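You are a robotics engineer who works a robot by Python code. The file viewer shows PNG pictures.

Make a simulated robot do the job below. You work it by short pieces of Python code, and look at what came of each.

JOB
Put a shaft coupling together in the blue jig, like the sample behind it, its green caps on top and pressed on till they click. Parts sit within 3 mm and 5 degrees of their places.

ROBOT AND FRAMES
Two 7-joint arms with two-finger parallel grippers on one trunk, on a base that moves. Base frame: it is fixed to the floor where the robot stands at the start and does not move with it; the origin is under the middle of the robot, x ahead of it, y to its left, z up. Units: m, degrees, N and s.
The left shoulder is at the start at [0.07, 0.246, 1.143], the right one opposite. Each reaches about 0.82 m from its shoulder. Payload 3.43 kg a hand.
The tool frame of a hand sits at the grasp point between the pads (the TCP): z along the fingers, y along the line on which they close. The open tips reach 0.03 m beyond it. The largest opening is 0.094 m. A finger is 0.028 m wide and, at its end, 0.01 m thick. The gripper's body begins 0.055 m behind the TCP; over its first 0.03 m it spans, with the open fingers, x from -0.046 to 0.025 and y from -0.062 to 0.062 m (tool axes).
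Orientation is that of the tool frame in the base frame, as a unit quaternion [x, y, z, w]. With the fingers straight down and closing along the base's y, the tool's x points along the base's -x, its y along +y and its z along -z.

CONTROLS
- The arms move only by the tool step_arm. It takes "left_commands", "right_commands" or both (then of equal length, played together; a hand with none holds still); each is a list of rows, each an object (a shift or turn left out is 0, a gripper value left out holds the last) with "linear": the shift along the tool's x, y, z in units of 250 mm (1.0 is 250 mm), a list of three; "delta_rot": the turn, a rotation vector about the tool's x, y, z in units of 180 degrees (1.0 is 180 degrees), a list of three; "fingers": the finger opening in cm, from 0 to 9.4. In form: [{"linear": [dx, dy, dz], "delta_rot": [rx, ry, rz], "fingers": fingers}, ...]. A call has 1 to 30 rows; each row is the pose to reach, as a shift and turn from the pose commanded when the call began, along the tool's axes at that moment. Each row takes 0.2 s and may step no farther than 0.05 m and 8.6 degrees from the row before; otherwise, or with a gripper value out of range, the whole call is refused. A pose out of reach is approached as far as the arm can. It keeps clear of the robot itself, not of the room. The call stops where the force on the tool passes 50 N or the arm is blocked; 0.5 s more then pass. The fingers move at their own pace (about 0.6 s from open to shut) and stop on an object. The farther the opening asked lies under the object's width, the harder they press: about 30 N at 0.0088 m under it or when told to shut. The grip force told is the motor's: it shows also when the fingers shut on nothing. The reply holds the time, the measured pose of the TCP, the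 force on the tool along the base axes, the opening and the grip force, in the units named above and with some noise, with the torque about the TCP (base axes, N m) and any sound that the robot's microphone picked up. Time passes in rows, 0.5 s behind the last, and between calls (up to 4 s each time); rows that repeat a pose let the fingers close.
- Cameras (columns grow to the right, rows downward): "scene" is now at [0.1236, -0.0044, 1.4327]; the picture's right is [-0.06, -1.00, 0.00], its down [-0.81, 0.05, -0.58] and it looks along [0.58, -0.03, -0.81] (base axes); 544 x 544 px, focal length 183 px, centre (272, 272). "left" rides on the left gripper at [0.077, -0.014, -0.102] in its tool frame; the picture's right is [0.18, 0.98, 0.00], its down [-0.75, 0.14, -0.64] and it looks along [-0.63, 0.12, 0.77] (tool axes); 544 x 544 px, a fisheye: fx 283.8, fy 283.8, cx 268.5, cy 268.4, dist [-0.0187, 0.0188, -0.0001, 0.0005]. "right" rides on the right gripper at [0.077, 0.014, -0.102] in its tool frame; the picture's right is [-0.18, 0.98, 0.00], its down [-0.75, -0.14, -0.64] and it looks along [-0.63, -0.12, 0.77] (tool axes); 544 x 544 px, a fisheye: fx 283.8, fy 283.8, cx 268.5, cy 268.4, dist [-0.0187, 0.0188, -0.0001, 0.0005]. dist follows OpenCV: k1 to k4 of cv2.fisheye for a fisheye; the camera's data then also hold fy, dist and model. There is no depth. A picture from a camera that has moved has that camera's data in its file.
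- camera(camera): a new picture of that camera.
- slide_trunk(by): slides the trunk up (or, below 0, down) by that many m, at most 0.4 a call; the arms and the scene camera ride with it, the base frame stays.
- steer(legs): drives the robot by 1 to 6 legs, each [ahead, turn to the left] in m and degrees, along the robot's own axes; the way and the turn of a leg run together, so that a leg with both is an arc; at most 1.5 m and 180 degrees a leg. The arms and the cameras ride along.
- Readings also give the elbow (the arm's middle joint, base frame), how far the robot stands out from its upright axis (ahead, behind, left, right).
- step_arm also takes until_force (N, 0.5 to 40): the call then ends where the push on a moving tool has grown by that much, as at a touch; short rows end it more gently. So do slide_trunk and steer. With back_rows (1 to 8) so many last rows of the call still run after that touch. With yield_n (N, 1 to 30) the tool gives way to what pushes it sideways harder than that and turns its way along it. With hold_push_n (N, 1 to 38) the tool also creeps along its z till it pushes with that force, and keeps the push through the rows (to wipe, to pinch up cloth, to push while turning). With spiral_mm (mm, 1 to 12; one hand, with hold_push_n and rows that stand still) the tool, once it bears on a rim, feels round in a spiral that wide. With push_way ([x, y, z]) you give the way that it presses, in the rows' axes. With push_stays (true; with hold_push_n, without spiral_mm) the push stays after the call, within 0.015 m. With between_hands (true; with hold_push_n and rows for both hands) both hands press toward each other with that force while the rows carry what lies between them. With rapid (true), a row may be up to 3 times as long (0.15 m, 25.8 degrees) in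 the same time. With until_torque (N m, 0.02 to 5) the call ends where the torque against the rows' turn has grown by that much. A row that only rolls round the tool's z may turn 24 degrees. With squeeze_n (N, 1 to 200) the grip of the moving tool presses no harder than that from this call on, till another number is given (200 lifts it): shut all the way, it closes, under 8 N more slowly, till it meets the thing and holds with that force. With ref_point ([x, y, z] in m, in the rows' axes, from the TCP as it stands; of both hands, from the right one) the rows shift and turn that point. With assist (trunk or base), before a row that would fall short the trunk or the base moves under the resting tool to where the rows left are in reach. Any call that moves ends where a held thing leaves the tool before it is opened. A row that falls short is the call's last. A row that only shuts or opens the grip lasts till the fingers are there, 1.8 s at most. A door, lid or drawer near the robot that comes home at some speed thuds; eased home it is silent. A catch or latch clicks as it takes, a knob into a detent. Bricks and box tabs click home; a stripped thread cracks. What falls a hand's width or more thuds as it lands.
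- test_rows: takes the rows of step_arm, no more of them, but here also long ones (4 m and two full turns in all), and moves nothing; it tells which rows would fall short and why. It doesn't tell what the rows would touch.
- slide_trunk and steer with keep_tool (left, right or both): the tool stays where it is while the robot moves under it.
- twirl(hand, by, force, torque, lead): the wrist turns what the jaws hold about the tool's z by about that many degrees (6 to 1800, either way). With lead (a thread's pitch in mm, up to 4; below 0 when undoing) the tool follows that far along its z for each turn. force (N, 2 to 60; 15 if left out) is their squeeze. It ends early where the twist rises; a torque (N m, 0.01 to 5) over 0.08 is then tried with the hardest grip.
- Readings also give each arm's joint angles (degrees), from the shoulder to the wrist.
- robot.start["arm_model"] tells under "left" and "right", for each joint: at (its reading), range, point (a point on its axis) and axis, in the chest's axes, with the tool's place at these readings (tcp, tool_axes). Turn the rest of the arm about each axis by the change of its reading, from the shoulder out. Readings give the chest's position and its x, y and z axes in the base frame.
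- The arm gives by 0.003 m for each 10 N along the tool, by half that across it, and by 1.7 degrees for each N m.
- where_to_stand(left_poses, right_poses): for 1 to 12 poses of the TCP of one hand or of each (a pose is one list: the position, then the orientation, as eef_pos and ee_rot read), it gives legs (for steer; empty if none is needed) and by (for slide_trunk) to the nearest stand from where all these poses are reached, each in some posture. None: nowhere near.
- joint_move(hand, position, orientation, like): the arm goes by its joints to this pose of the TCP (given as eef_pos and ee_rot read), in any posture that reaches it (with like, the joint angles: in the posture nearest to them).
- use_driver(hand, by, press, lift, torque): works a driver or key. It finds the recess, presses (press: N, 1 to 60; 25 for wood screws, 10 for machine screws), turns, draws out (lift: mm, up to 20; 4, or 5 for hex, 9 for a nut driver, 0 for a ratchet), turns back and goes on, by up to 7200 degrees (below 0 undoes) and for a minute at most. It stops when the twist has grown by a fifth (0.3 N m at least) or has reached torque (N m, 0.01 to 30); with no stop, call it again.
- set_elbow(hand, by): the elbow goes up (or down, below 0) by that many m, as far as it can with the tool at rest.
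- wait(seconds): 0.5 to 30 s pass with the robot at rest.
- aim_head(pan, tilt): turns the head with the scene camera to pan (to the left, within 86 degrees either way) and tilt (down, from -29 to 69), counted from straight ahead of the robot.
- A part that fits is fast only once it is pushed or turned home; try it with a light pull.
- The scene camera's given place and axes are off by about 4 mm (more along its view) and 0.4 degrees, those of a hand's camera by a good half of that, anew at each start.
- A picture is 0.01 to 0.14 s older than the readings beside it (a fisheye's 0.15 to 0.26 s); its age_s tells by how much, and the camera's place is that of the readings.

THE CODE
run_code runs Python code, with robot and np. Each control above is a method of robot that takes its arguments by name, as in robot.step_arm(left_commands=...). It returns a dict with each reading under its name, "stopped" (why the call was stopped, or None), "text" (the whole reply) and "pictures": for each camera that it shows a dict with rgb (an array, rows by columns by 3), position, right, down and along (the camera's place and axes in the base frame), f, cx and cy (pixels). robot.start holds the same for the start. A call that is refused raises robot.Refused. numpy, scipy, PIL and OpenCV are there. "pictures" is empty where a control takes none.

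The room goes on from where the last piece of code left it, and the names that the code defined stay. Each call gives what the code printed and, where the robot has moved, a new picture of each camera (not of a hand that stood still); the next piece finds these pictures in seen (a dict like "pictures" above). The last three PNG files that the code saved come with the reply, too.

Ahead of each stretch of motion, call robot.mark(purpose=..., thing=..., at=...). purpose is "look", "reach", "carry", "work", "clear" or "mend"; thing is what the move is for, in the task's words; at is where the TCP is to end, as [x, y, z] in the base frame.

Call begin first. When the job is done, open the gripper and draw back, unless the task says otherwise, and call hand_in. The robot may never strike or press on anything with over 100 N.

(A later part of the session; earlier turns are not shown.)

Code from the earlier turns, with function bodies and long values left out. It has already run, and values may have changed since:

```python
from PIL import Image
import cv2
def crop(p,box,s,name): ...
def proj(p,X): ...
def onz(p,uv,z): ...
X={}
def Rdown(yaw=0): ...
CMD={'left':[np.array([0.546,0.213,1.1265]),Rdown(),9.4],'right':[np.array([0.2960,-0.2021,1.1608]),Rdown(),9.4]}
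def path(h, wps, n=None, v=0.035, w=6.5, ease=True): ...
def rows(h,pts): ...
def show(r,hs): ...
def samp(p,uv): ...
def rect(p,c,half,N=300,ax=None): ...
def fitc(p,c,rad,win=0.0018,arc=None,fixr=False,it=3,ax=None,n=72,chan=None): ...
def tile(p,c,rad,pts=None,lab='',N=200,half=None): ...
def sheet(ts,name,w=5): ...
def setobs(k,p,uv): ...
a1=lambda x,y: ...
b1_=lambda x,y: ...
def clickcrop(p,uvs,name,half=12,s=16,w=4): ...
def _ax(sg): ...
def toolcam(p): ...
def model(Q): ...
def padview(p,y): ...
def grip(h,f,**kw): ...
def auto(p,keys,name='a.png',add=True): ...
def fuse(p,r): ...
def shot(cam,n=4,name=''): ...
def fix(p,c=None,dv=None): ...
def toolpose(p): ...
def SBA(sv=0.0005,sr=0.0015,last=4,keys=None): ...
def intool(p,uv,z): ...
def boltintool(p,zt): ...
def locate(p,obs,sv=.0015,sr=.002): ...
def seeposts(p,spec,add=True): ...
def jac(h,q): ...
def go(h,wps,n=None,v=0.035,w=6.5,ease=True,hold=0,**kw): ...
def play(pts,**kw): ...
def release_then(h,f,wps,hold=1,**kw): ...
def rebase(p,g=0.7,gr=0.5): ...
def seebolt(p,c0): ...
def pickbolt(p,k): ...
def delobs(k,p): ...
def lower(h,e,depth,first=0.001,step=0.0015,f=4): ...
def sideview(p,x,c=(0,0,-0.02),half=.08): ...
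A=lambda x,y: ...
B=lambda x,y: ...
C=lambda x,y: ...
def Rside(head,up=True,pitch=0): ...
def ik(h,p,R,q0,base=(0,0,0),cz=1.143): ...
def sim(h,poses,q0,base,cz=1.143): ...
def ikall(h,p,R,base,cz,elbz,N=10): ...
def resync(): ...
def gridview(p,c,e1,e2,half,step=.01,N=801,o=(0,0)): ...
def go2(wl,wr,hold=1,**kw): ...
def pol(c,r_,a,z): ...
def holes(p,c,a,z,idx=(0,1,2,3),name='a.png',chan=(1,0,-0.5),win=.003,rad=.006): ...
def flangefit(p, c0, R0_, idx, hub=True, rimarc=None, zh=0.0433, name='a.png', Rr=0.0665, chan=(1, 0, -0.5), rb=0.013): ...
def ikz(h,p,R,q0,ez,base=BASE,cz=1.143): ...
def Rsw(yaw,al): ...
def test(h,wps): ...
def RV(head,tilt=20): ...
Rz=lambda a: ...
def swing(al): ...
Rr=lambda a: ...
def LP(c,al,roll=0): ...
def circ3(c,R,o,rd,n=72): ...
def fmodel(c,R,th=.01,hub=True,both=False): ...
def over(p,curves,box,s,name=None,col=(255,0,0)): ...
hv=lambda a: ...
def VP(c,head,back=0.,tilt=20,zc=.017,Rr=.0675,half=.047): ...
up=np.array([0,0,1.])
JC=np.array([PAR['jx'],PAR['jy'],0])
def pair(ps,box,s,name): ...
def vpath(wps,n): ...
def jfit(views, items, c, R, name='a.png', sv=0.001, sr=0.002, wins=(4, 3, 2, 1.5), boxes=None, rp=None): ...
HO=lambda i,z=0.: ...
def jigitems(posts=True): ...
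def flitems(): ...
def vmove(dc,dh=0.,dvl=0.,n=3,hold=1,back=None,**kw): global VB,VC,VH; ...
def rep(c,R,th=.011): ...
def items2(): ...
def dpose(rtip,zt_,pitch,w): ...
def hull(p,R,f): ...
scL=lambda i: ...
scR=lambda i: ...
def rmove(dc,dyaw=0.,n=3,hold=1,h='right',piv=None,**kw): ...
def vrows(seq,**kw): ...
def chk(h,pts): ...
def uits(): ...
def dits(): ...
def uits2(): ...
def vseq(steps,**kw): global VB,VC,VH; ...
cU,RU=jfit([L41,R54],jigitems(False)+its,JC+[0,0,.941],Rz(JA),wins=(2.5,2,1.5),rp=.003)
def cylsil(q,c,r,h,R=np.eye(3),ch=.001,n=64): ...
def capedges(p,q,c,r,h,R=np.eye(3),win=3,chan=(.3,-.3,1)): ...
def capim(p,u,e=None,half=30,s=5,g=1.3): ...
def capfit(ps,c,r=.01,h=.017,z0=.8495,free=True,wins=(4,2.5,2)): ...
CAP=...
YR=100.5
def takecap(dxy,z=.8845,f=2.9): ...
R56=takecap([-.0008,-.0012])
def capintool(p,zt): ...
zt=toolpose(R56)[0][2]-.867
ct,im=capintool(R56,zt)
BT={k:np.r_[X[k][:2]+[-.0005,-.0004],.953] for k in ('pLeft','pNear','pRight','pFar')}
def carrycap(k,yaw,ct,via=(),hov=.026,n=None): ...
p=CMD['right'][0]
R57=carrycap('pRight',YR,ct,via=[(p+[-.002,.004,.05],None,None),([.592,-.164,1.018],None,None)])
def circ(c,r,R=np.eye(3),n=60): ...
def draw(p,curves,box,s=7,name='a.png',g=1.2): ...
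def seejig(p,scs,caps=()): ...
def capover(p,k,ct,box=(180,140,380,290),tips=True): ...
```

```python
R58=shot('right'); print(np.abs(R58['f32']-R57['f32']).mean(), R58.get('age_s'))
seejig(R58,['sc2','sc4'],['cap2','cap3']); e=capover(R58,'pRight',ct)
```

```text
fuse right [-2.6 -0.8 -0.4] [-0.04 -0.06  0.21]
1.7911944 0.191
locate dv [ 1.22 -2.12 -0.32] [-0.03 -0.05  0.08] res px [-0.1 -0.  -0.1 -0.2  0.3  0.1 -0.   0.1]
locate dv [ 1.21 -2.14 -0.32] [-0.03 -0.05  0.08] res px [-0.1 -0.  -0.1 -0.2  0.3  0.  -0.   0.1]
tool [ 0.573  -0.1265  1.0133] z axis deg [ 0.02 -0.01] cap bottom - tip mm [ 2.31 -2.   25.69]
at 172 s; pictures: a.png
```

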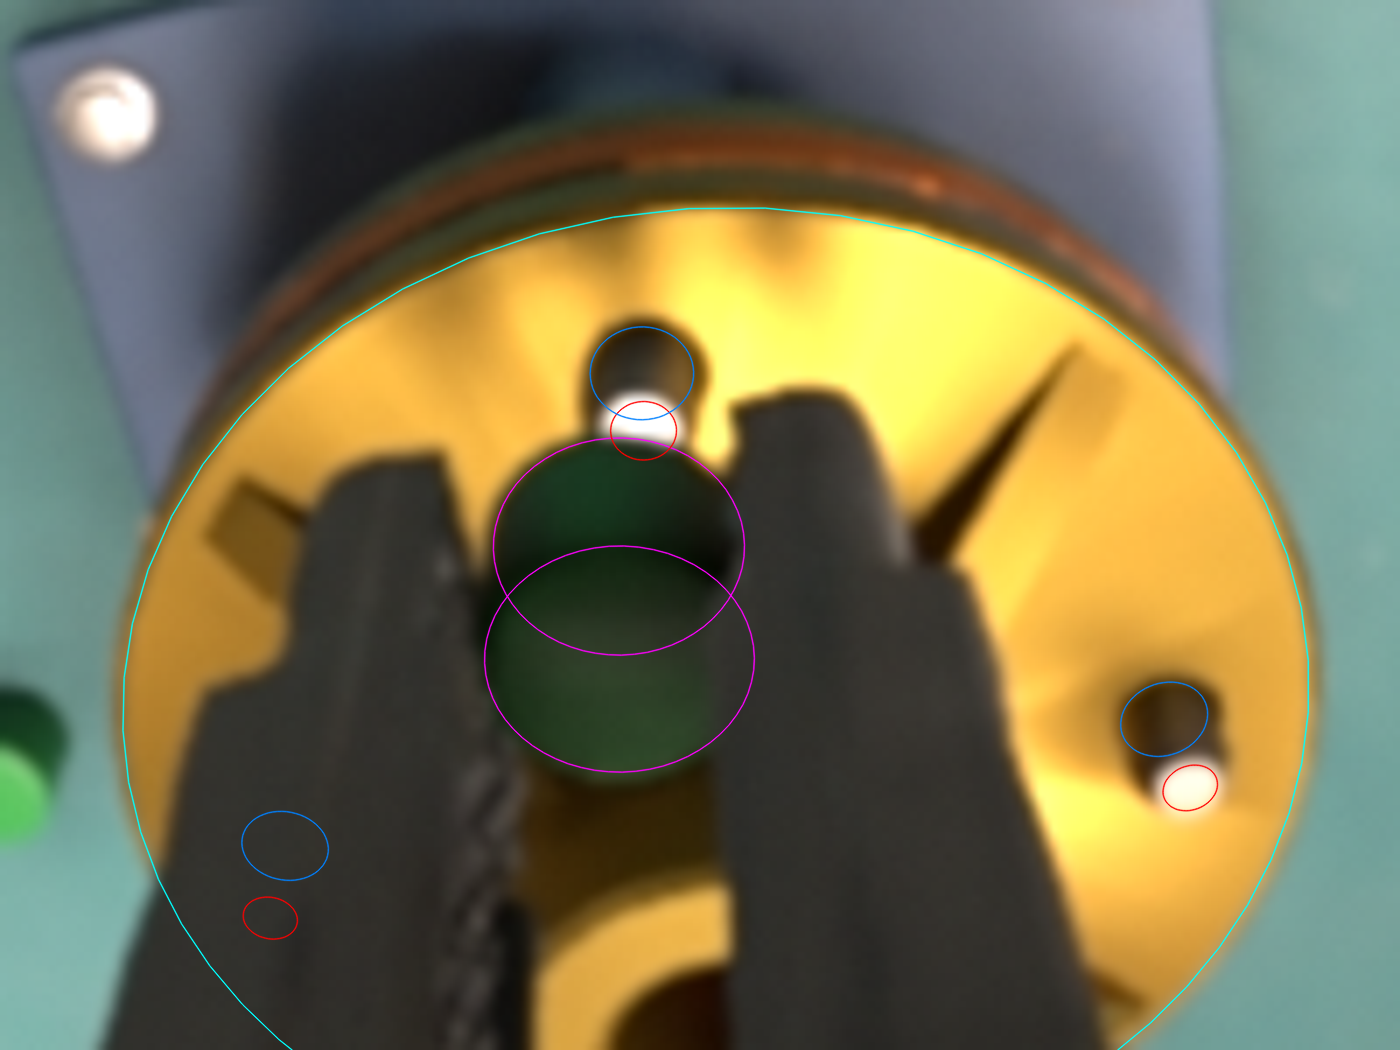

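```python
p=CMD['right'][0]
r=go('right',[(p+[-.0012,.0008,-.008],None,None),(p+[-.0013,.0009,-.0225],None,None)],4,hold=2)
R59=shot('right'); seejig(R59,['sc2','sc4'],['cap3']); e=capover(R59,'pRight',ct)
```

```text
t 173.4 stopped: None {}
right pos [0.5698, -0.1241, 0.9905] err mm [ 0.4 -0.5 -1. ] rot err [-0.09  0.07  0.21] F [0.2, -0.4, 0.4] M [0.02, -0.01, 0.04] w 0.0196 29.6 q [87.7, 51.6, 98.7, 116.3, -47.6, -119.5, 9.6] elb [0.4246, -0.4225, 1.1385]
["right joints allow a turn about the tool's z of: [250.0, -210.0]"]
fuse right [-1.5 -1.9 -0.3] [-0.03  0.02  0.03]
locate dv [ 0.43 -0.45  0.78] [ 0.   -0.04  0.02] res px [-0.   0.   0.  -0.1 -0.   0.1]
locate dv [ 0.44 -0.45  0.84] [ 0.   -0.03  0.02] res px [ 0.   0.  -0.  -0.1 -0.   0.1]
tool [ 0.571  -0.1236  0.9915] z axis deg [-0.03 -0.07] cap bottom - tip mm [0.3  0.88 3.88]
at 173 s; pictures: scene, right, a.png
```

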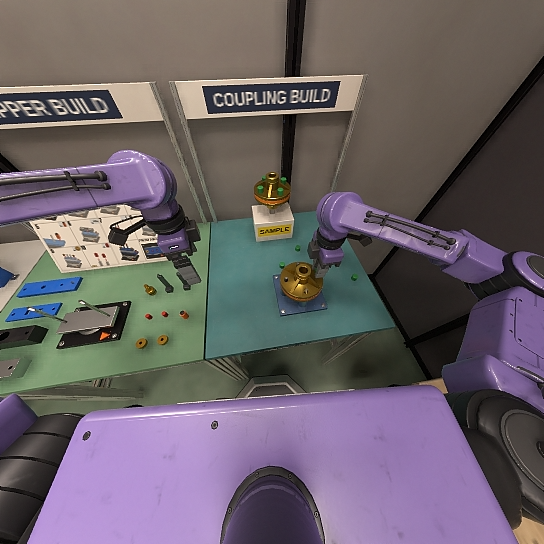

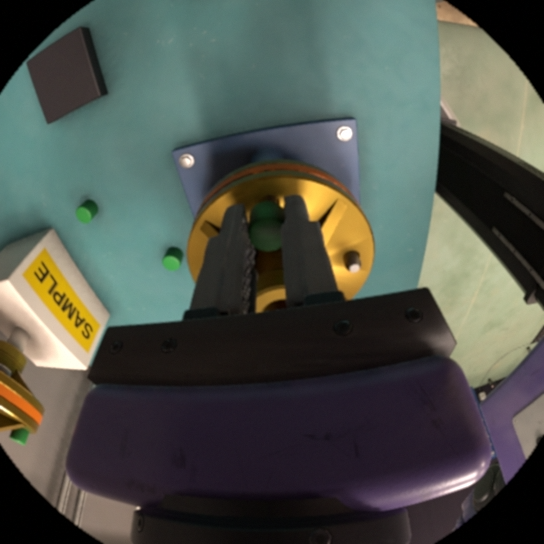

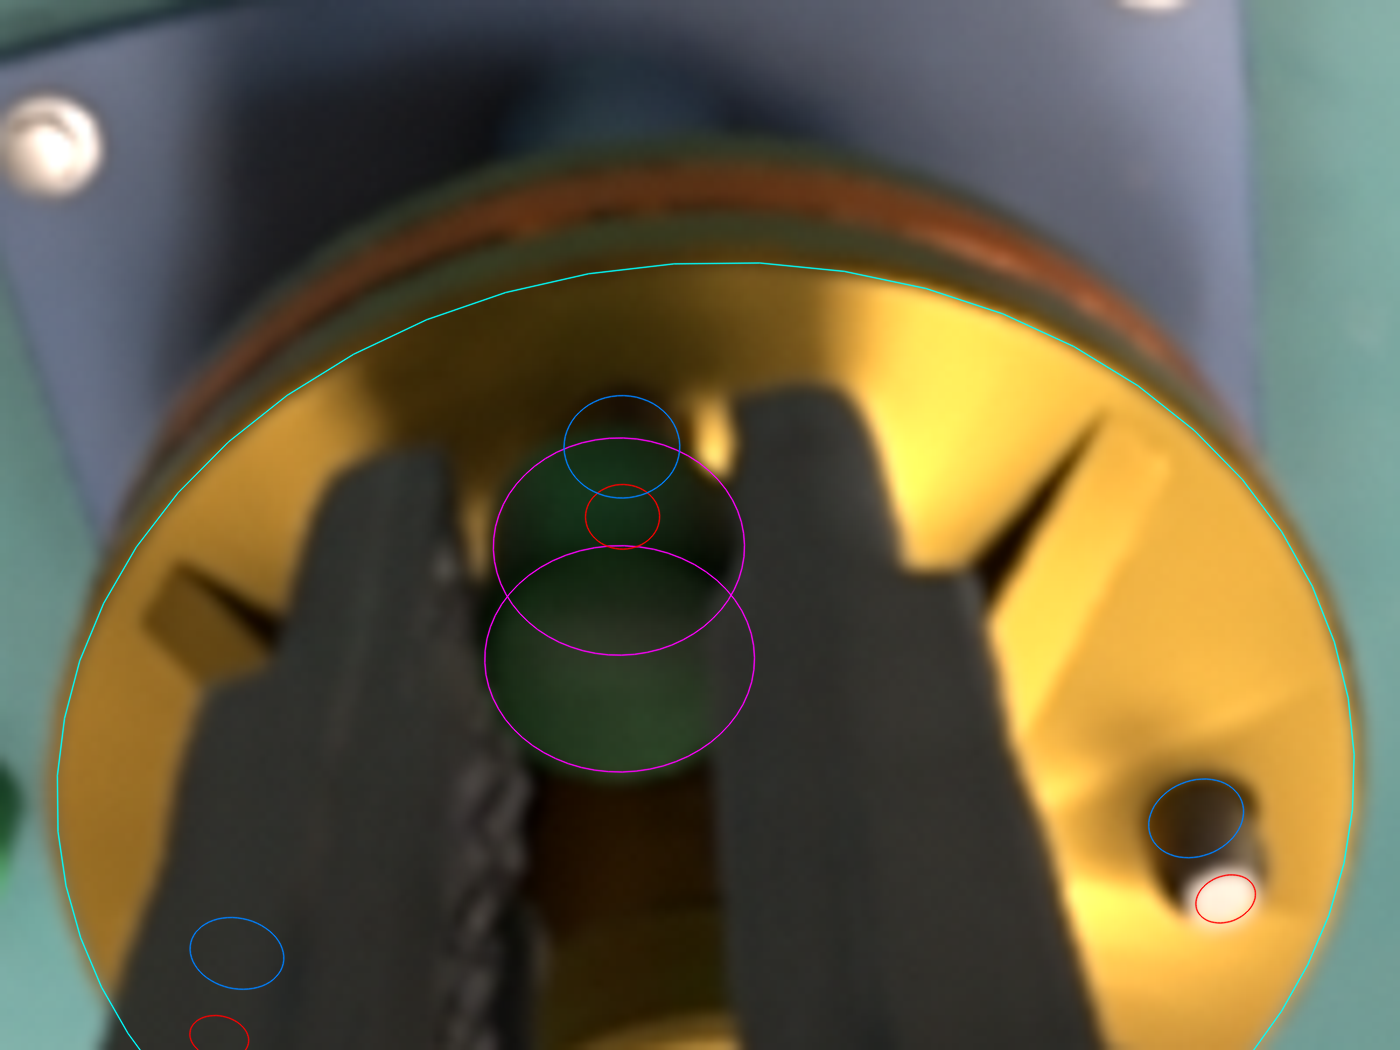

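```python
robot.mark(purpose='work',thing='green cap',at=np.round(BT['pRight']+up*.0225,4).tolist())
r=lower('right',e*.9,.020,first=.002,step=.002,f=7)
R60=shot('right'); seejig(R60,['sc2','sc4'],['cap3']); e=capover(R60,'pRight',ct)
```

```text
t 176.3 stopped: stopped in row 11 (right hand): the force on the tool changed by as much as was asked; the commanded pose now lies on the row's line, as far along as the tool got {'heard': 'snap'}
right pos [0.5711, -0.1241, 0.9769] err mm [2.  0.3 0. ] rot err [-0.09  0.07  0.21] F [0.3, -0.1, 0.7] M [0.01, 0.03, 0.0] w 0.0196 29.9 q [86.3, 51.8, 97.8, 116.6, -50.4, -117.4, 8.3] elb [0.4264, -0.4242, 1.1355]
["right joints allow a turn about the tool's z of: [260.0, -210.0]", 'heard: snap', "stopped in row 11 (right hand): the force on the tool changed by as much as was asked; the commanded pose now lies on the row's line, as far along as the tool got"]
fuse right [ 1.  -0.1  0.9] [0.01 0.04 0.  ]
locate dv [ 0.31  0.27 -0.9 ] [ 0.01 -0.02  0.04] res px [-0.1  0.   0.  -0.1  0.   0.1]
locate dv [ 0.25  0.27 -0.96] [ 0.01 -0.03  0.04] res px [-0.1 -0.   0.1 -0.1 -0.   0.1]
tool [ 0.5709 -0.1238  0.9755] z axis deg [-0.02 -0.09] cap bottom - tip mm [  0.13   0.71 -12.13]
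at 176 s; pictures: scene, right, a.png
```

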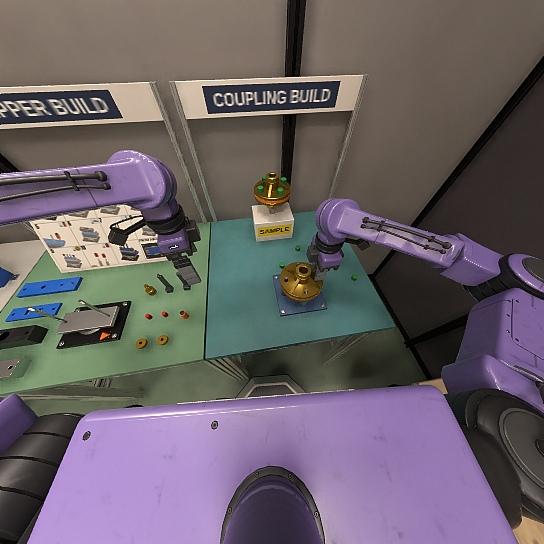

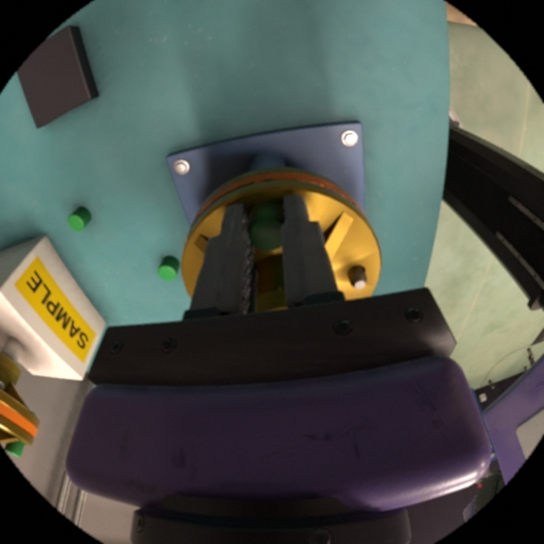

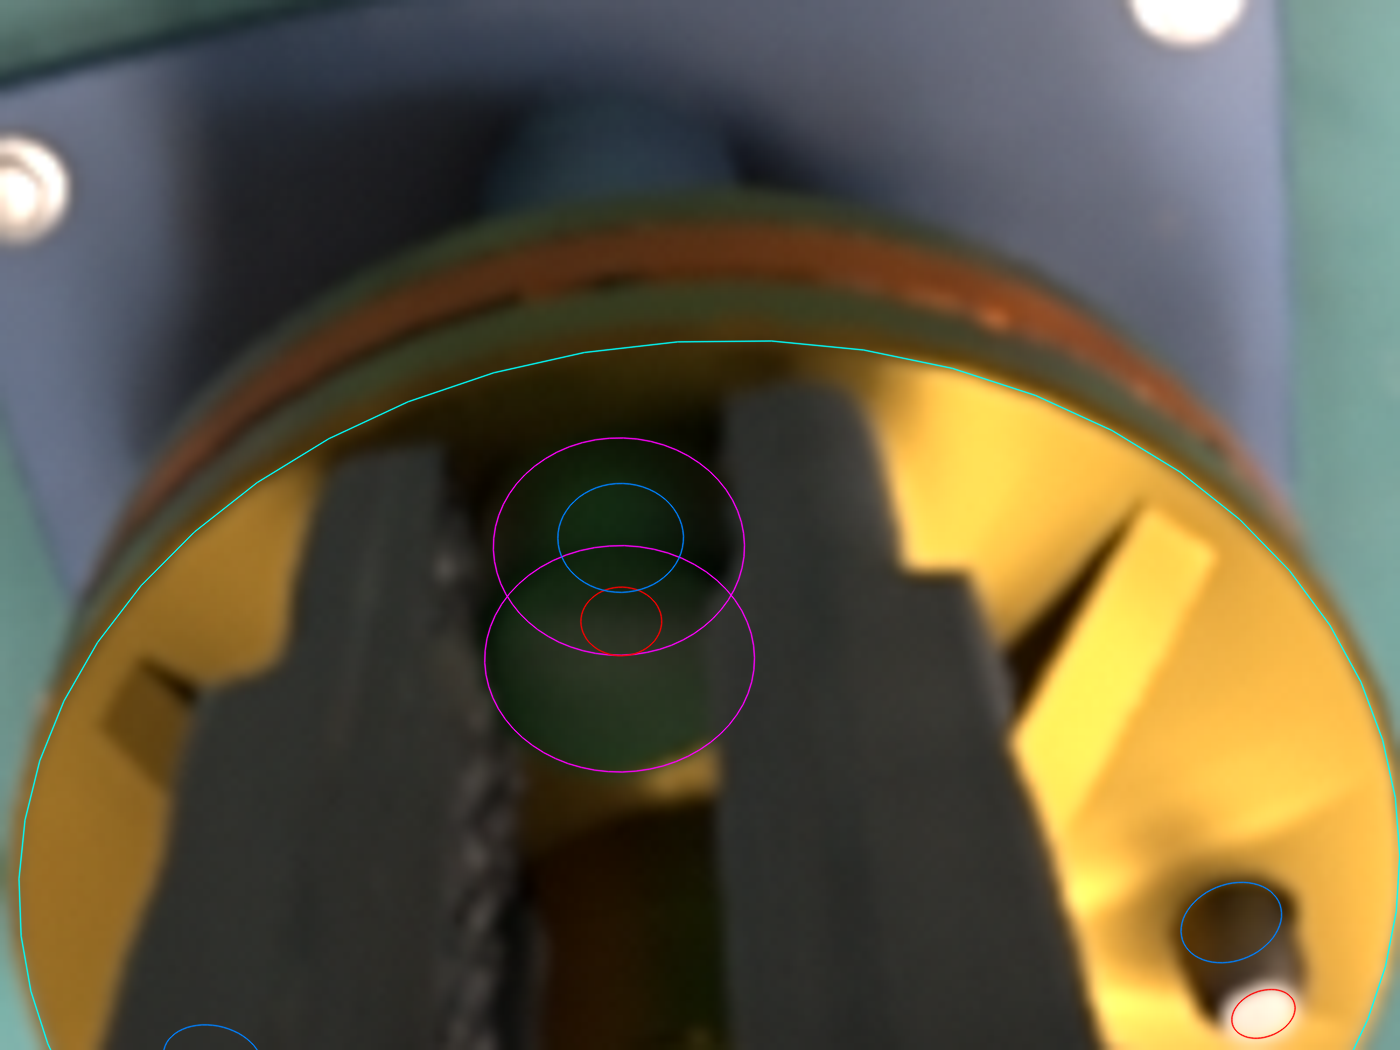

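```python
def tug(d=.0025,n=3):
    p,R,f=CMD['right']; pts=[(p+up*d*(i+1)/n,R,f) for i in range(n)]
    return play({'right':pts+[pts[-1]]*2})
r=tug(.002); R61=shot('right'); seejig(R61,['sc2','sc4'],['cap3']); print(toolpose(R61)[0])
```

```text
t 177.4 stopped: None {}
right pos [0.5712, -0.1241, 0.9769] err mm [ 2.1  0.3 -2. ] rot err [-0.09  0.07  0.21] F [-1.0, 0.1, -2.7] M [-0.03, 0.01, -0.01] w 0.0196 30.4 q [86.3, 51.8, 97.7, 116.6, -50.4, -117.3, 8.3] elb [0.4264, -0.4242, 1.1355]
["right joints allow a turn about the tool's z of: [260.0, -210.0]"]
fuse right [ 1.1 -0.2  0.9] [-0.01 -0.    0.  ]
locate dv [ 0.21  0.3  -0.95] [ 0.   -0.01  0.02] res px [-0.   0.   0.  -0.1  0.1  0.1]
locate dv [ 0.2   0.28 -0.96] [ 0.   -0.01  0.03] res px [-0.1  0.   0.  -0.1  0.   0.1]
[ 0.5708 -0.1237  0.9755]
at 177 s; pictures: scene
```

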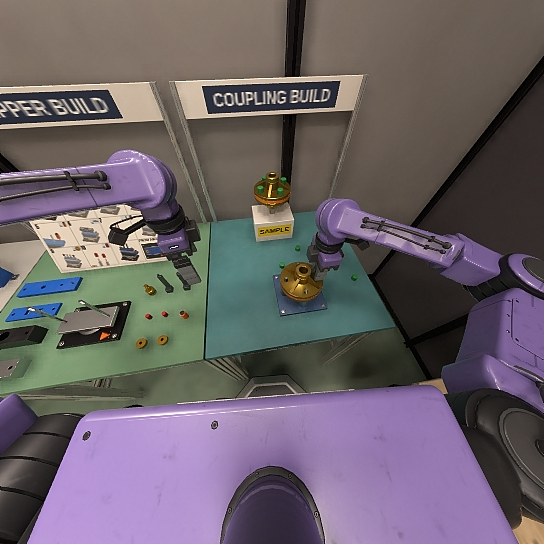

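```python
def letgo(f=2.9):
    p,R,_=CMD['right']; robot.mark(purpose='clear',thing='green cap',at=np.round(p,4).tolist()); return play({'right':[(p,R,f)]})
def reachcap(k,yaw,via,n=None,z=.056):
    robot.mark(purpose='reach',thing='green cap',at=np.round(CAP[k]+up*.035,4).tolist())
    pts=path('right',list(via)+[(CAP[k]+up*(z+.02),Rdown(yaw),3.6),(CAP[k]+up*z,None,None)],n,v=.03); pts+=[pts[-1]]*2
    print(len(pts),chk('right',pts)); t=robot.test_rows(right_commands=rows('right',pts))['text']; assert 'every row' in t,t
    play({'right':pts}); q=shot('right'); v,t=capfit([q],CAP[k],r=.0103,h=.0175,free=False); sheet(t,'caps.png')
    print(k,'seen-known',np.round((v[:2]-CAP[k][:2])*1000,1),'cap-tool',np.round((v[:2]-toolpose(q)[0][:2])*1000,1)); return q
S=shot('scene'); 
for k in ('cap4','cap2','cap3'):
    u=proj(fix(S),CAP[k]+up*.012); print(k,np.round(u),S['rgb'][int(round(u[1])),int(round(u[0]))])
r=letgo(); p=CMD['right'][0]
R62=reachcap('cap4',58,[(p+hv(280.5)*.006+up*.016,None,None),(p+hv(283)*.045+up*.02,Rdown(90),3.6)])
```

```text
cap4 [355. 277.] [ 56 110  61]
cap2 [282. 265.] [103 162 108]
cap3 [298. 248.] [ 65 112  70]
t 178.0 stopped: None {}
right pos [0.5699, -0.1235, 0.978] err mm [ 0.8  0.9 -0.9] rot err [-0.09  0.07  0.21] F [-0.8, 0.9, 0.3] M [-0.03, 0.03, 0.05] w 0.0295 0.0 q [86.6, 51.8, 97.7, 116.5, -50.0, -117.5, 8.4] elb [0.4251, -0.4259, 1.1378]
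["right joints allow a turn about the tool's z of: [260.0, -210.0]"]
13 (np.float64(0.032116990629851266), np.float64(5.742697154125492))
t 180.8 stopped: None {}
right pos [0.6264, -0.2846, 0.9049] err mm [ 1.5  1.3 -0.6] rot err [0.1  0.06 0.15] F [-0.4, 0.3, 0.1] M [-0.03, 0.01, -0.02] w 0.0353 0.1 q [79.3, 69.3, 94.4, 105.5, -62.6, -103.5, 15.5] elb [0.3565, -0.4841, 1.1234]
["right joints allow a turn about the tool's z of: [160.0, -190.0]"]
fuse right [-0.9  0.2  0.7] [-0.02 -0.05 -0.02]
cap4 seen-known [-1.1 -0.8] cap-tool [-3. -2.]
at 181 s; pictures: scene, right, caps.png
```

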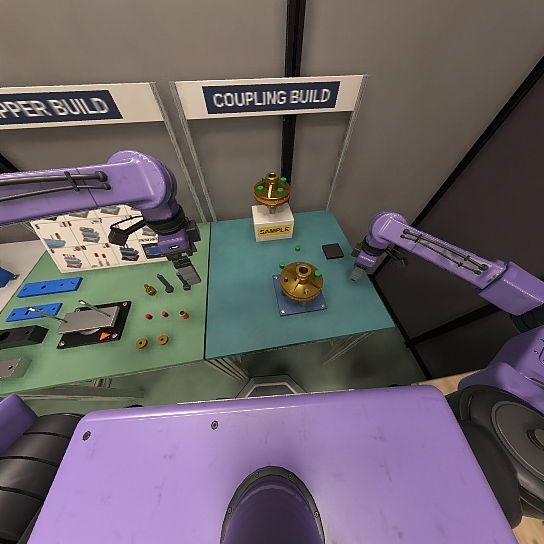

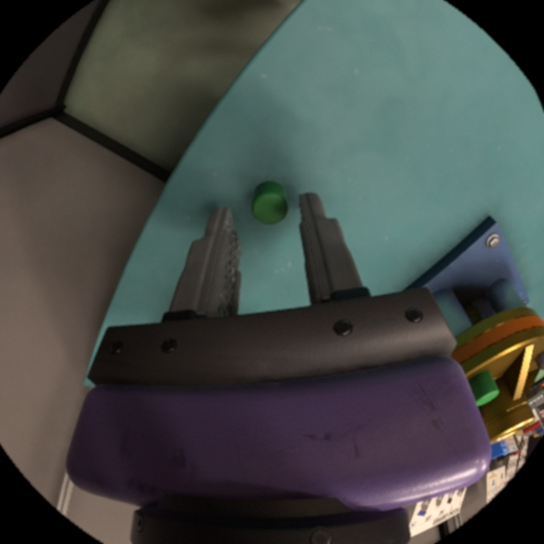

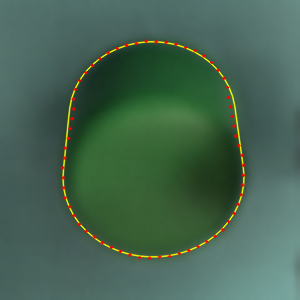

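```python
R63=takecap([-.0022,-.0015])
zt=toolpose(R63)[0][2]-.867; ct,im=capintool(R63,zt); print(zt,ct*1000); sheet([im],'b.png')
crop(R62,(440,320,544,450),7,'a.png')
```

```text
t 182.6 stopped: None {}
right pos [0.6253, -0.2867, 0.8825] err mm [ 2.6  0.7 -2. ] rot err [ 0.17 -0.3   0.15] F [0.1, -0.5, 0.4] M [0.02, -0.04, 0.0] w 0.0195 30.1 q [77.5, 69.6, 93.1, 105.6, -66.1, -99.4, 13.7] elb [0.354, -0.4822, 1.1163]
["right joints allow a turn about the tool's z of: [160.0, -190.0]"]
fuse right [ 0.   0.1 -0.3] [ 0.06 -0.12 -0.05]
0.015637047166475404 [ 0.4721 -0.3421 16.337 ]
at 183 s; pictures: scene, right, b.png, a.png
```

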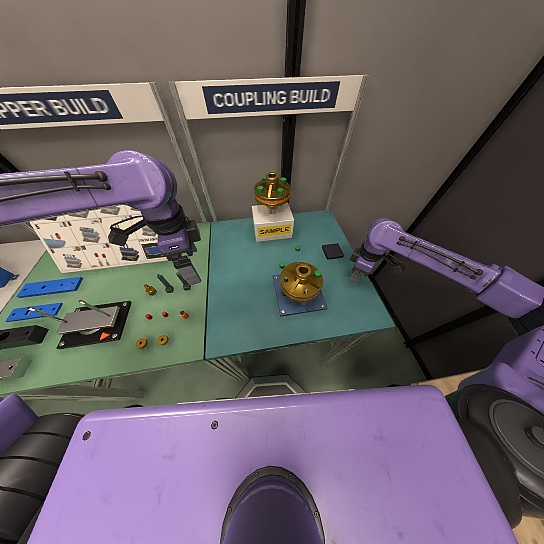

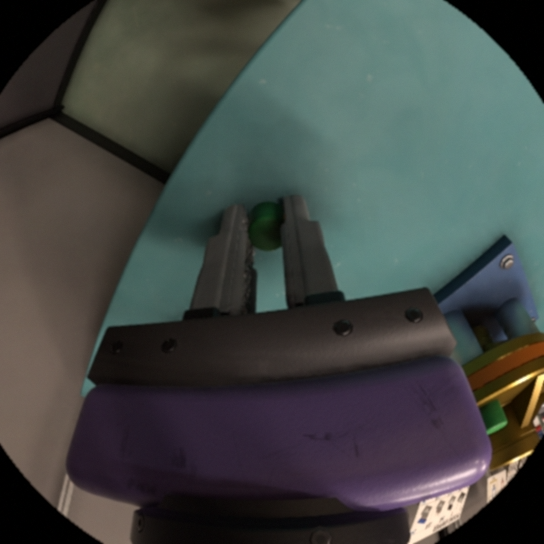

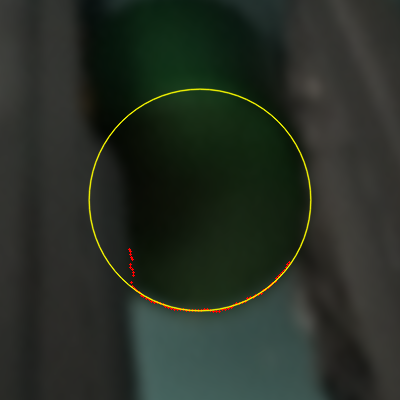

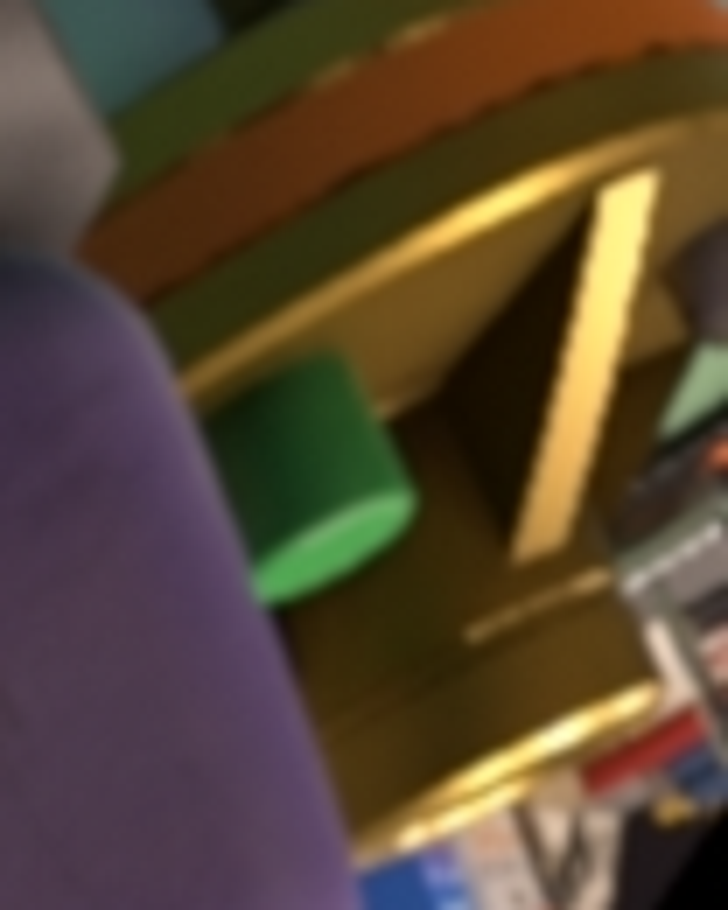

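```python
def carrycap(k,yaw,ct,via=(),hov=.005,n=None):
    p,R,f=CMD['right']; R1=Rdown(yaw); g=BT[k]-R1@[ct[0],0,0]+up*(ct[2]+.0167+hov)
    robot.mark(purpose='carry',thing='green cap',at=np.round(g-up*(hov+.012),4).tolist())
    pts=path('right',list(via)+[(g+up*.014,R1,None),(g,R1,None)],n,v=.03); pts+=[pts[-1]]*2
    print(len(pts),chk('right',pts)); 
    for x,_,_ in pts: print(np.round(x,3),'r %.3f'%np.linalg.norm((x-JC)[:2]),'bottom %.3f'%(x[2]-ct[2]-.0167))
    t=robot.test_rows(right_commands=rows('right',pts))['text']; assert 'every row' in t,t
    return pts
p=CMD['right'][0]
pts=carrycap('pNear',10.5,ct,via=[(p+[-.005,.008,.035],Rdown(55),None),([.560,-.195,1.0],Rdown(30),None),([.518,-.115,1.022],Rdown(13),None)])
assert all(x[2]-.033>.972 for x,_,_ in pts if np.linalg.norm((x-JC)[:2])<.105 and np.linalg.norm((x-BT['pNear'])[:2])>.006)
r=play({'right':pts}); R64=shot('right'); seejig(R64,['sc1','sc2']); e=capover(R64,'pNear',ct)
```

```text
16 (np.float64(0.030033704343185672), np.float64(5.3019011080127685))
[ 0.622 -0.287  0.89 ] r 0.221 bottom 0.857
[ 0.621 -0.284  0.905] r 0.217 bottom 0.872
[ 0.616 -0.277  0.926] r 0.209 bottom 0.893
[ 0.607 -0.264  0.947] r 0.194 bottom 0.914
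[ 0.594 -0.246  0.966] r 0.174 bottom 0.933
[ 0.58  -0.225  0.982] r 0.152 bottom 0.949
[ 0.566 -0.204  0.996] r 0.129 bottom 0.963
[ 0.552 -0.183  1.005] r 0.109 bottom 0.972
[ 0.538 -0.159  1.014] r 0.088 bottom 0.981
[ 0.525 -0.134  1.02 ] r 0.071 bottom 0.987
[ 0.517 -0.11   1.021] r 0.057 bottom 0.988
[ 0.513 -0.085  1.009] r 0.050 bottom 0.976
[ 0.513 -0.084  0.997] r 0.050 bottom 0.964
[ 0.513 -0.084  0.991] r 0.050 bottom 0.958
[ 0.513 -0.084  0.991] r 0.050 bottom 0.958
[ 0.513 -0.084  0.991] r 0.050 bottom 0.958
t 185.9 stopped: None {}
right pos [0.5139, -0.0824, 0.9904] err mm [ 1.1  1.6 -0.6] rot err [ 0.    0.   -0.17] F [0.7, 0.1, 0.3] M [0.04, 0.0, -0.02] w 0.0195 30.4 q [99.1, 47.8, 87.4, 124.7, -47.4, -109.4, 106.5] elb [0.4381, -0.4091, 1.1742]
["right joints allow a turn about the tool's z of: [160.0, -310.0]"]
fuse right [-1.6 -1.2 -0.7] [ 0.04 -0.07 -0.1 ]
locate dv [ 0.46 -0.94 -0.09] [-0.04 -0.01  0.06] res px [-0.  -0.2  0.   0.2]
locate dv [ 0.42 -0.97 -0.02] [-0.03 -0.01  0.05] res px [-0.  -0.1  0.   0.2]
tool [ 0.5151 -0.0828  0.9908] z axis deg [-0.02 -0.05] cap bottom - tip mm [2.3  1.22 4.72]
at 186 s; pictures: scene, right, a.png
```

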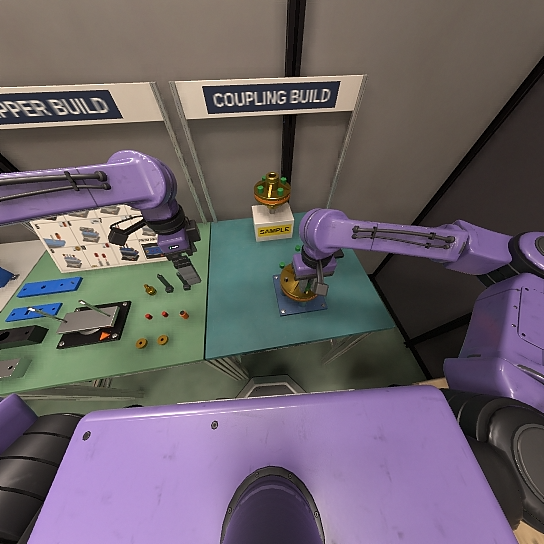

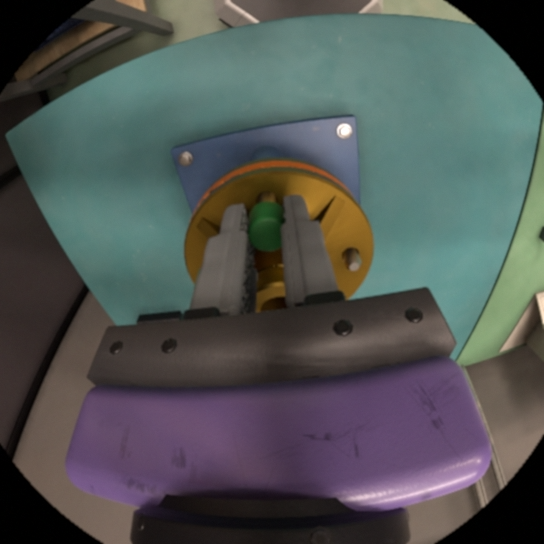

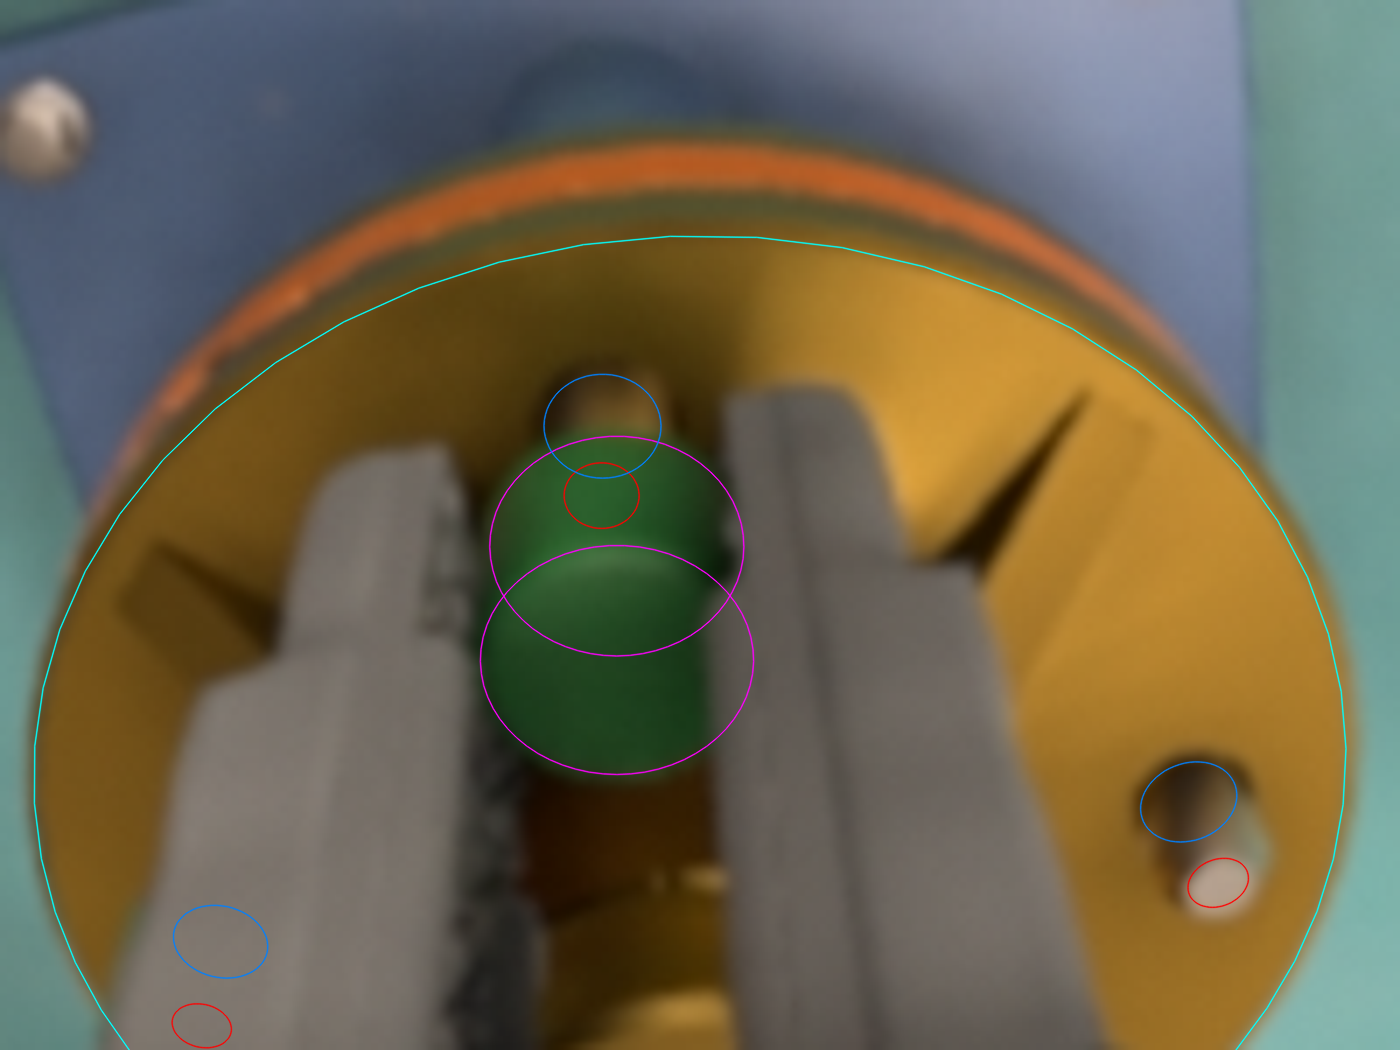

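```python
def press(k,e,f=9,gain=1.0):
    p,R,fg=CMD['right']; p=p-np.array([e[0],e[1],0])*gain; depth=e[2]+.0127+.004
    robot.mark(purpose='work',thing='green cap',at=np.round(p-up*(e[2]+.0125),4).tolist())
    zs=[.0008,.002]+list(np.linspace(.004,depth,8))
    return play({'right':[(p-up*z,R,fg) for z in zs]},until_force=f)
r=press('pNear',e)
R65=shot('right'); seejig(R65,['sc1','sc2']); e=capover(R65,'pNear',ct)
```

```text
t 188.5 stopped: stopped in row 10 (right hand): the force on the tool changed by as much as was asked; the commanded pose now lies on the row's line, as far along as the tool got {'heard': 'snap'}
right pos [0.5124, -0.0832, 0.9756] err mm [1.9 2.  0. ] rot err [ 0.01 -0.11 -0.06] F [0.6, 0.0, 0.5] M [0.02, 0.0, -0.03] w 0.0195 29.9 q [97.9, 48.2, 86.0, 125.5, -50.5, -107.3, 105.7] elb [0.4337, -0.413, 1.1696]
["right joints allow a turn about the tool's z of: [160.0, -310.0]", 'heard: snap', "stopped in row 10 (right hand): the force on the tool changed by as much as was asked; the commanded pose now lies on the row's line, as far along as the tool got"]
fuse right [-1.7  0.8 -0.4] [-0.12 -0.08 -0.  ]
locate dv [-0.26 -0.16 -0.88] [-0.01  0.01  0.01] res px [-0. -0.  0.  0.]
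locate dv [-0.27 -0.17 -0.93] [-0.    0.01  0.01] res px [-0. -0.  0. -0.]
tool [ 0.5129 -0.0838  0.9749] z axis deg [0.06 0.07] cap bottom - tip mm [  0.16   0.29 -11.16]
at 189 s; pictures: scene, right, a.png
```

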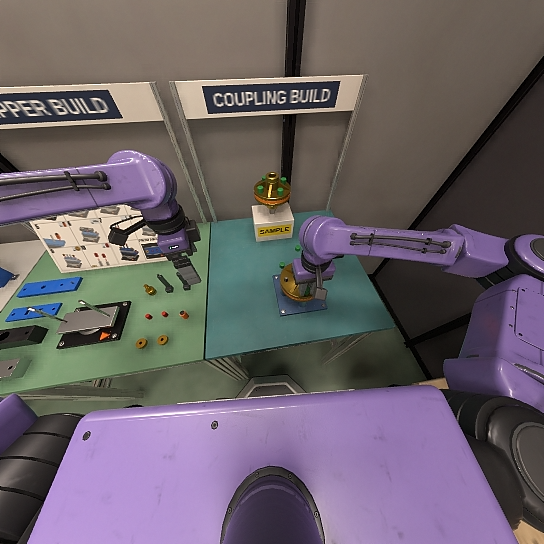

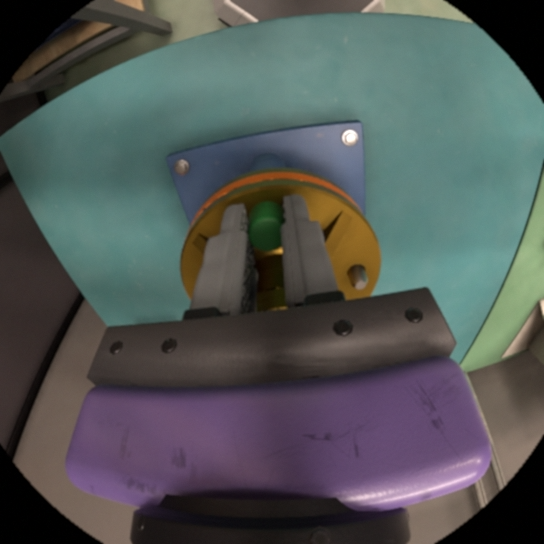

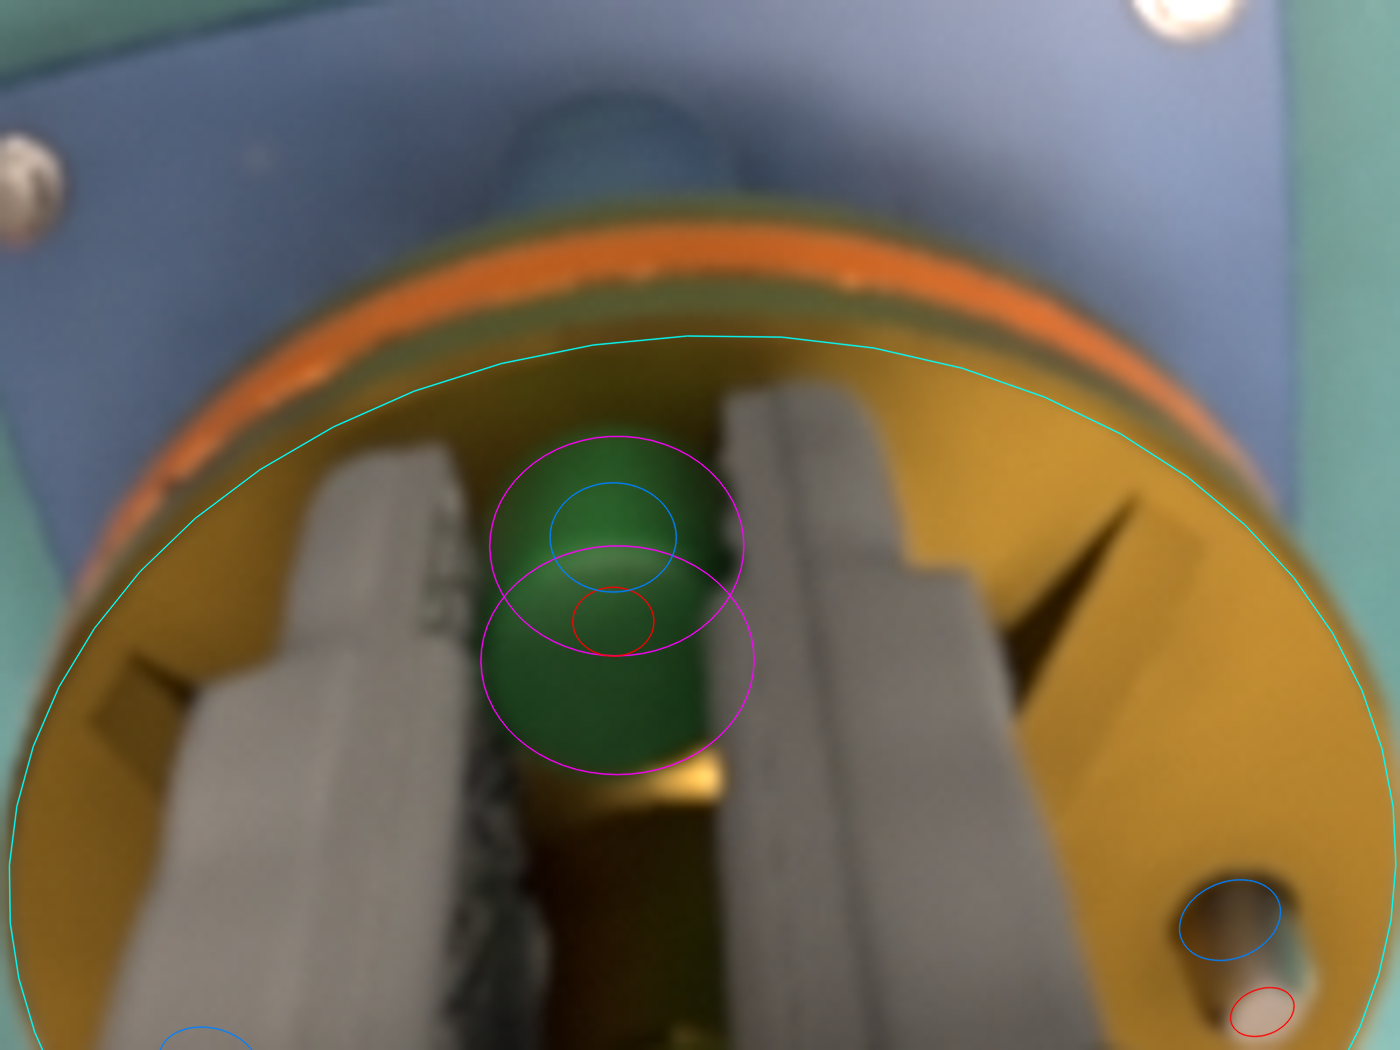

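```python
r=tug(.0022)
q=fix(R57)
for b,t in [((64,222),(22,268)),((117,306),(93,358))]:
    B_=onz(q,b,.8495); zs=np.linspace(.86,1.0,141); d=[np.linalg.norm(proj(q,np.r_[B_[:2],z])-t) for z in zs]; print(B_,zs[np.argmin(d)],min(d))
crop(R57,(0,180,260,460),4,'a.png')
```

```text
t 189.6 stopped: None {}
right pos [0.5123, -0.0835, 0.9756] err mm [ 1.8  1.7 -2.2] rot err [ 0.24 -0.09 -0.06] F [1.9, 2.6, -4.4] M [0.12, -0.06, -0.03] w 0.0195 29.7 q [97.9, 48.5, 86.0, 125.8, -50.6, -107.1, 105.6] elb [0.4357, -0.4146, 1.1707]
["right joints allow a turn about the tool's z of: [160.0, -310.0]"]
[ 0.8367 -0.0593  0.8495] 0.944 0.9180327089354178
[0.807  0.0951 0.8495] 0.949 1.3938832385717408
at 190 s; pictures: scene, a.png
```

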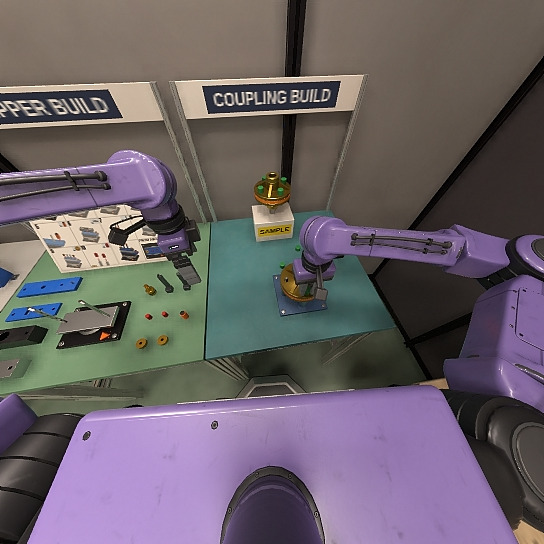

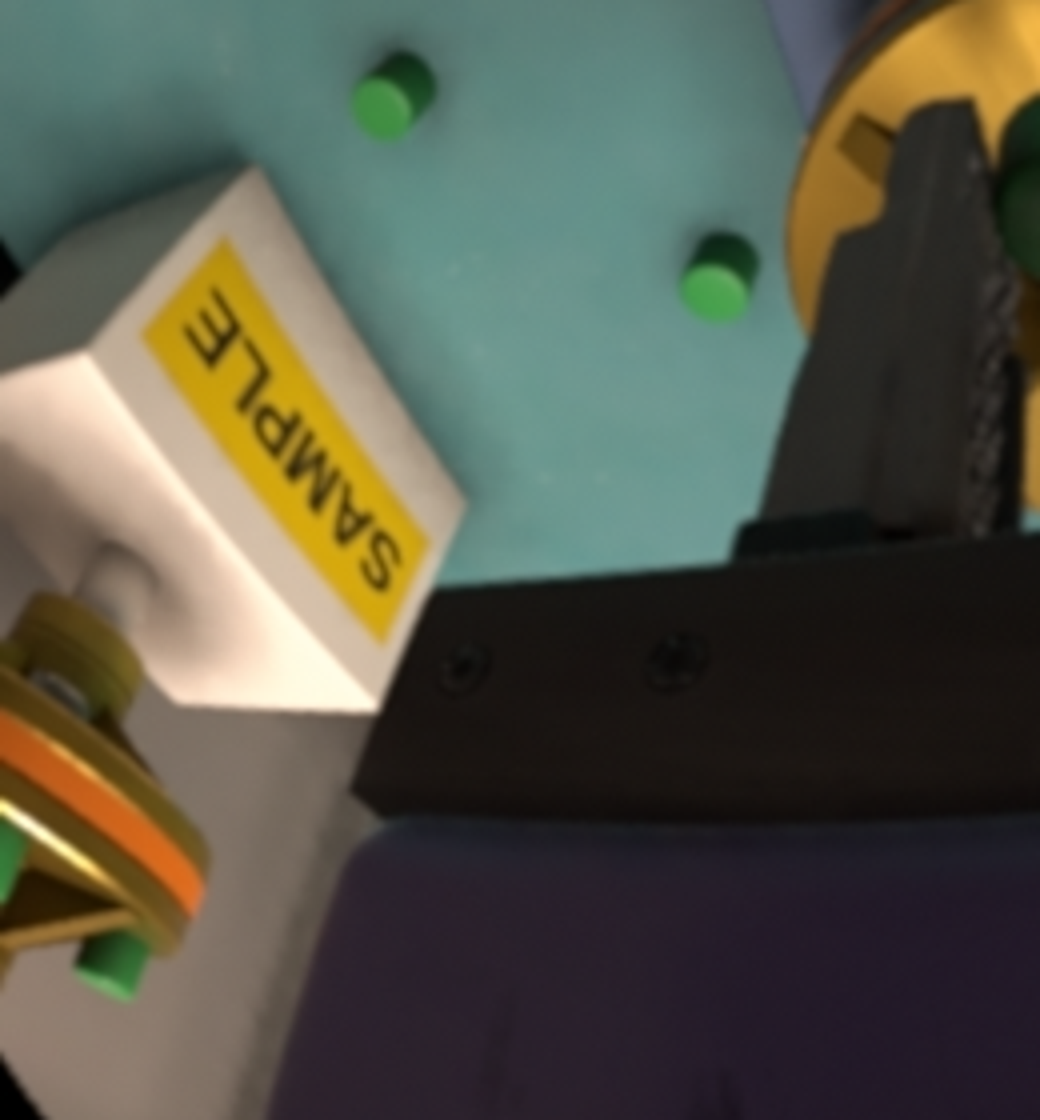

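```python
CMD['right'][0]=CMD['right'][0]
p,R,_=CMD['right']; robot.mark(purpose='clear',thing='green cap',at=np.round(p,4).tolist())
r=play({'right':[(p+[.001,.001,0],R,2.9)]}); p=CMD['right'][0]
R66=reachcap('cap3',10.5,[(p+up*.028,None,None),([.526,-.084,1.031],None,3.4),([.60,-.084,1.036],None,3.6),([.72,-.084,.99],None,None)])
```

```text
t 190.6 stopped: None {}
right pos [0.5123, -0.0856, 0.9777] err mm [ 0.8 -1.4 -0.1] rot err [ 0.24 -0.09 -0.06] F [-0.4, -0.7, 0.1] M [0.01, -0.01, 0.0] w 0.0297 0.1 q [98.2, 48.4, 86.0, 125.5, -50.2, -107.2, 105.6] elb [0.4385, -0.4107, 1.1713]
["right joints allow a turn about the tool's z of: [160.0, -310.0]"]
18 (np.float64(0.03087265302322004), np.float64(0.0))
t 194.4 stopped: None {}
right pos [0.7655, -0.0828, 0.9048] err mm [ 0.   1.2 -0.7] rot err [-0.33 -0.15  0.05] F [-0.5, -0.4, -0.6] M [-0.05, -0.02, -0.03] w 0.0344 0.1 q [84.0, 19.5, 91.3, 55.4, -61.7, -104.5, 63.3] elb [0.4915, -0.2777, 1.1177]
["right joints allow a turn about the tool's z of: [150.0, -240.0]"]
fuse right [-1.6  0.3  0.1] [-0.05  0.04  0.06]
cap3 seen-known [ 0.6 -1.3] cap-tool [-0.2 -2.3]
at 194 s; pictures: scene, right, caps.png
```

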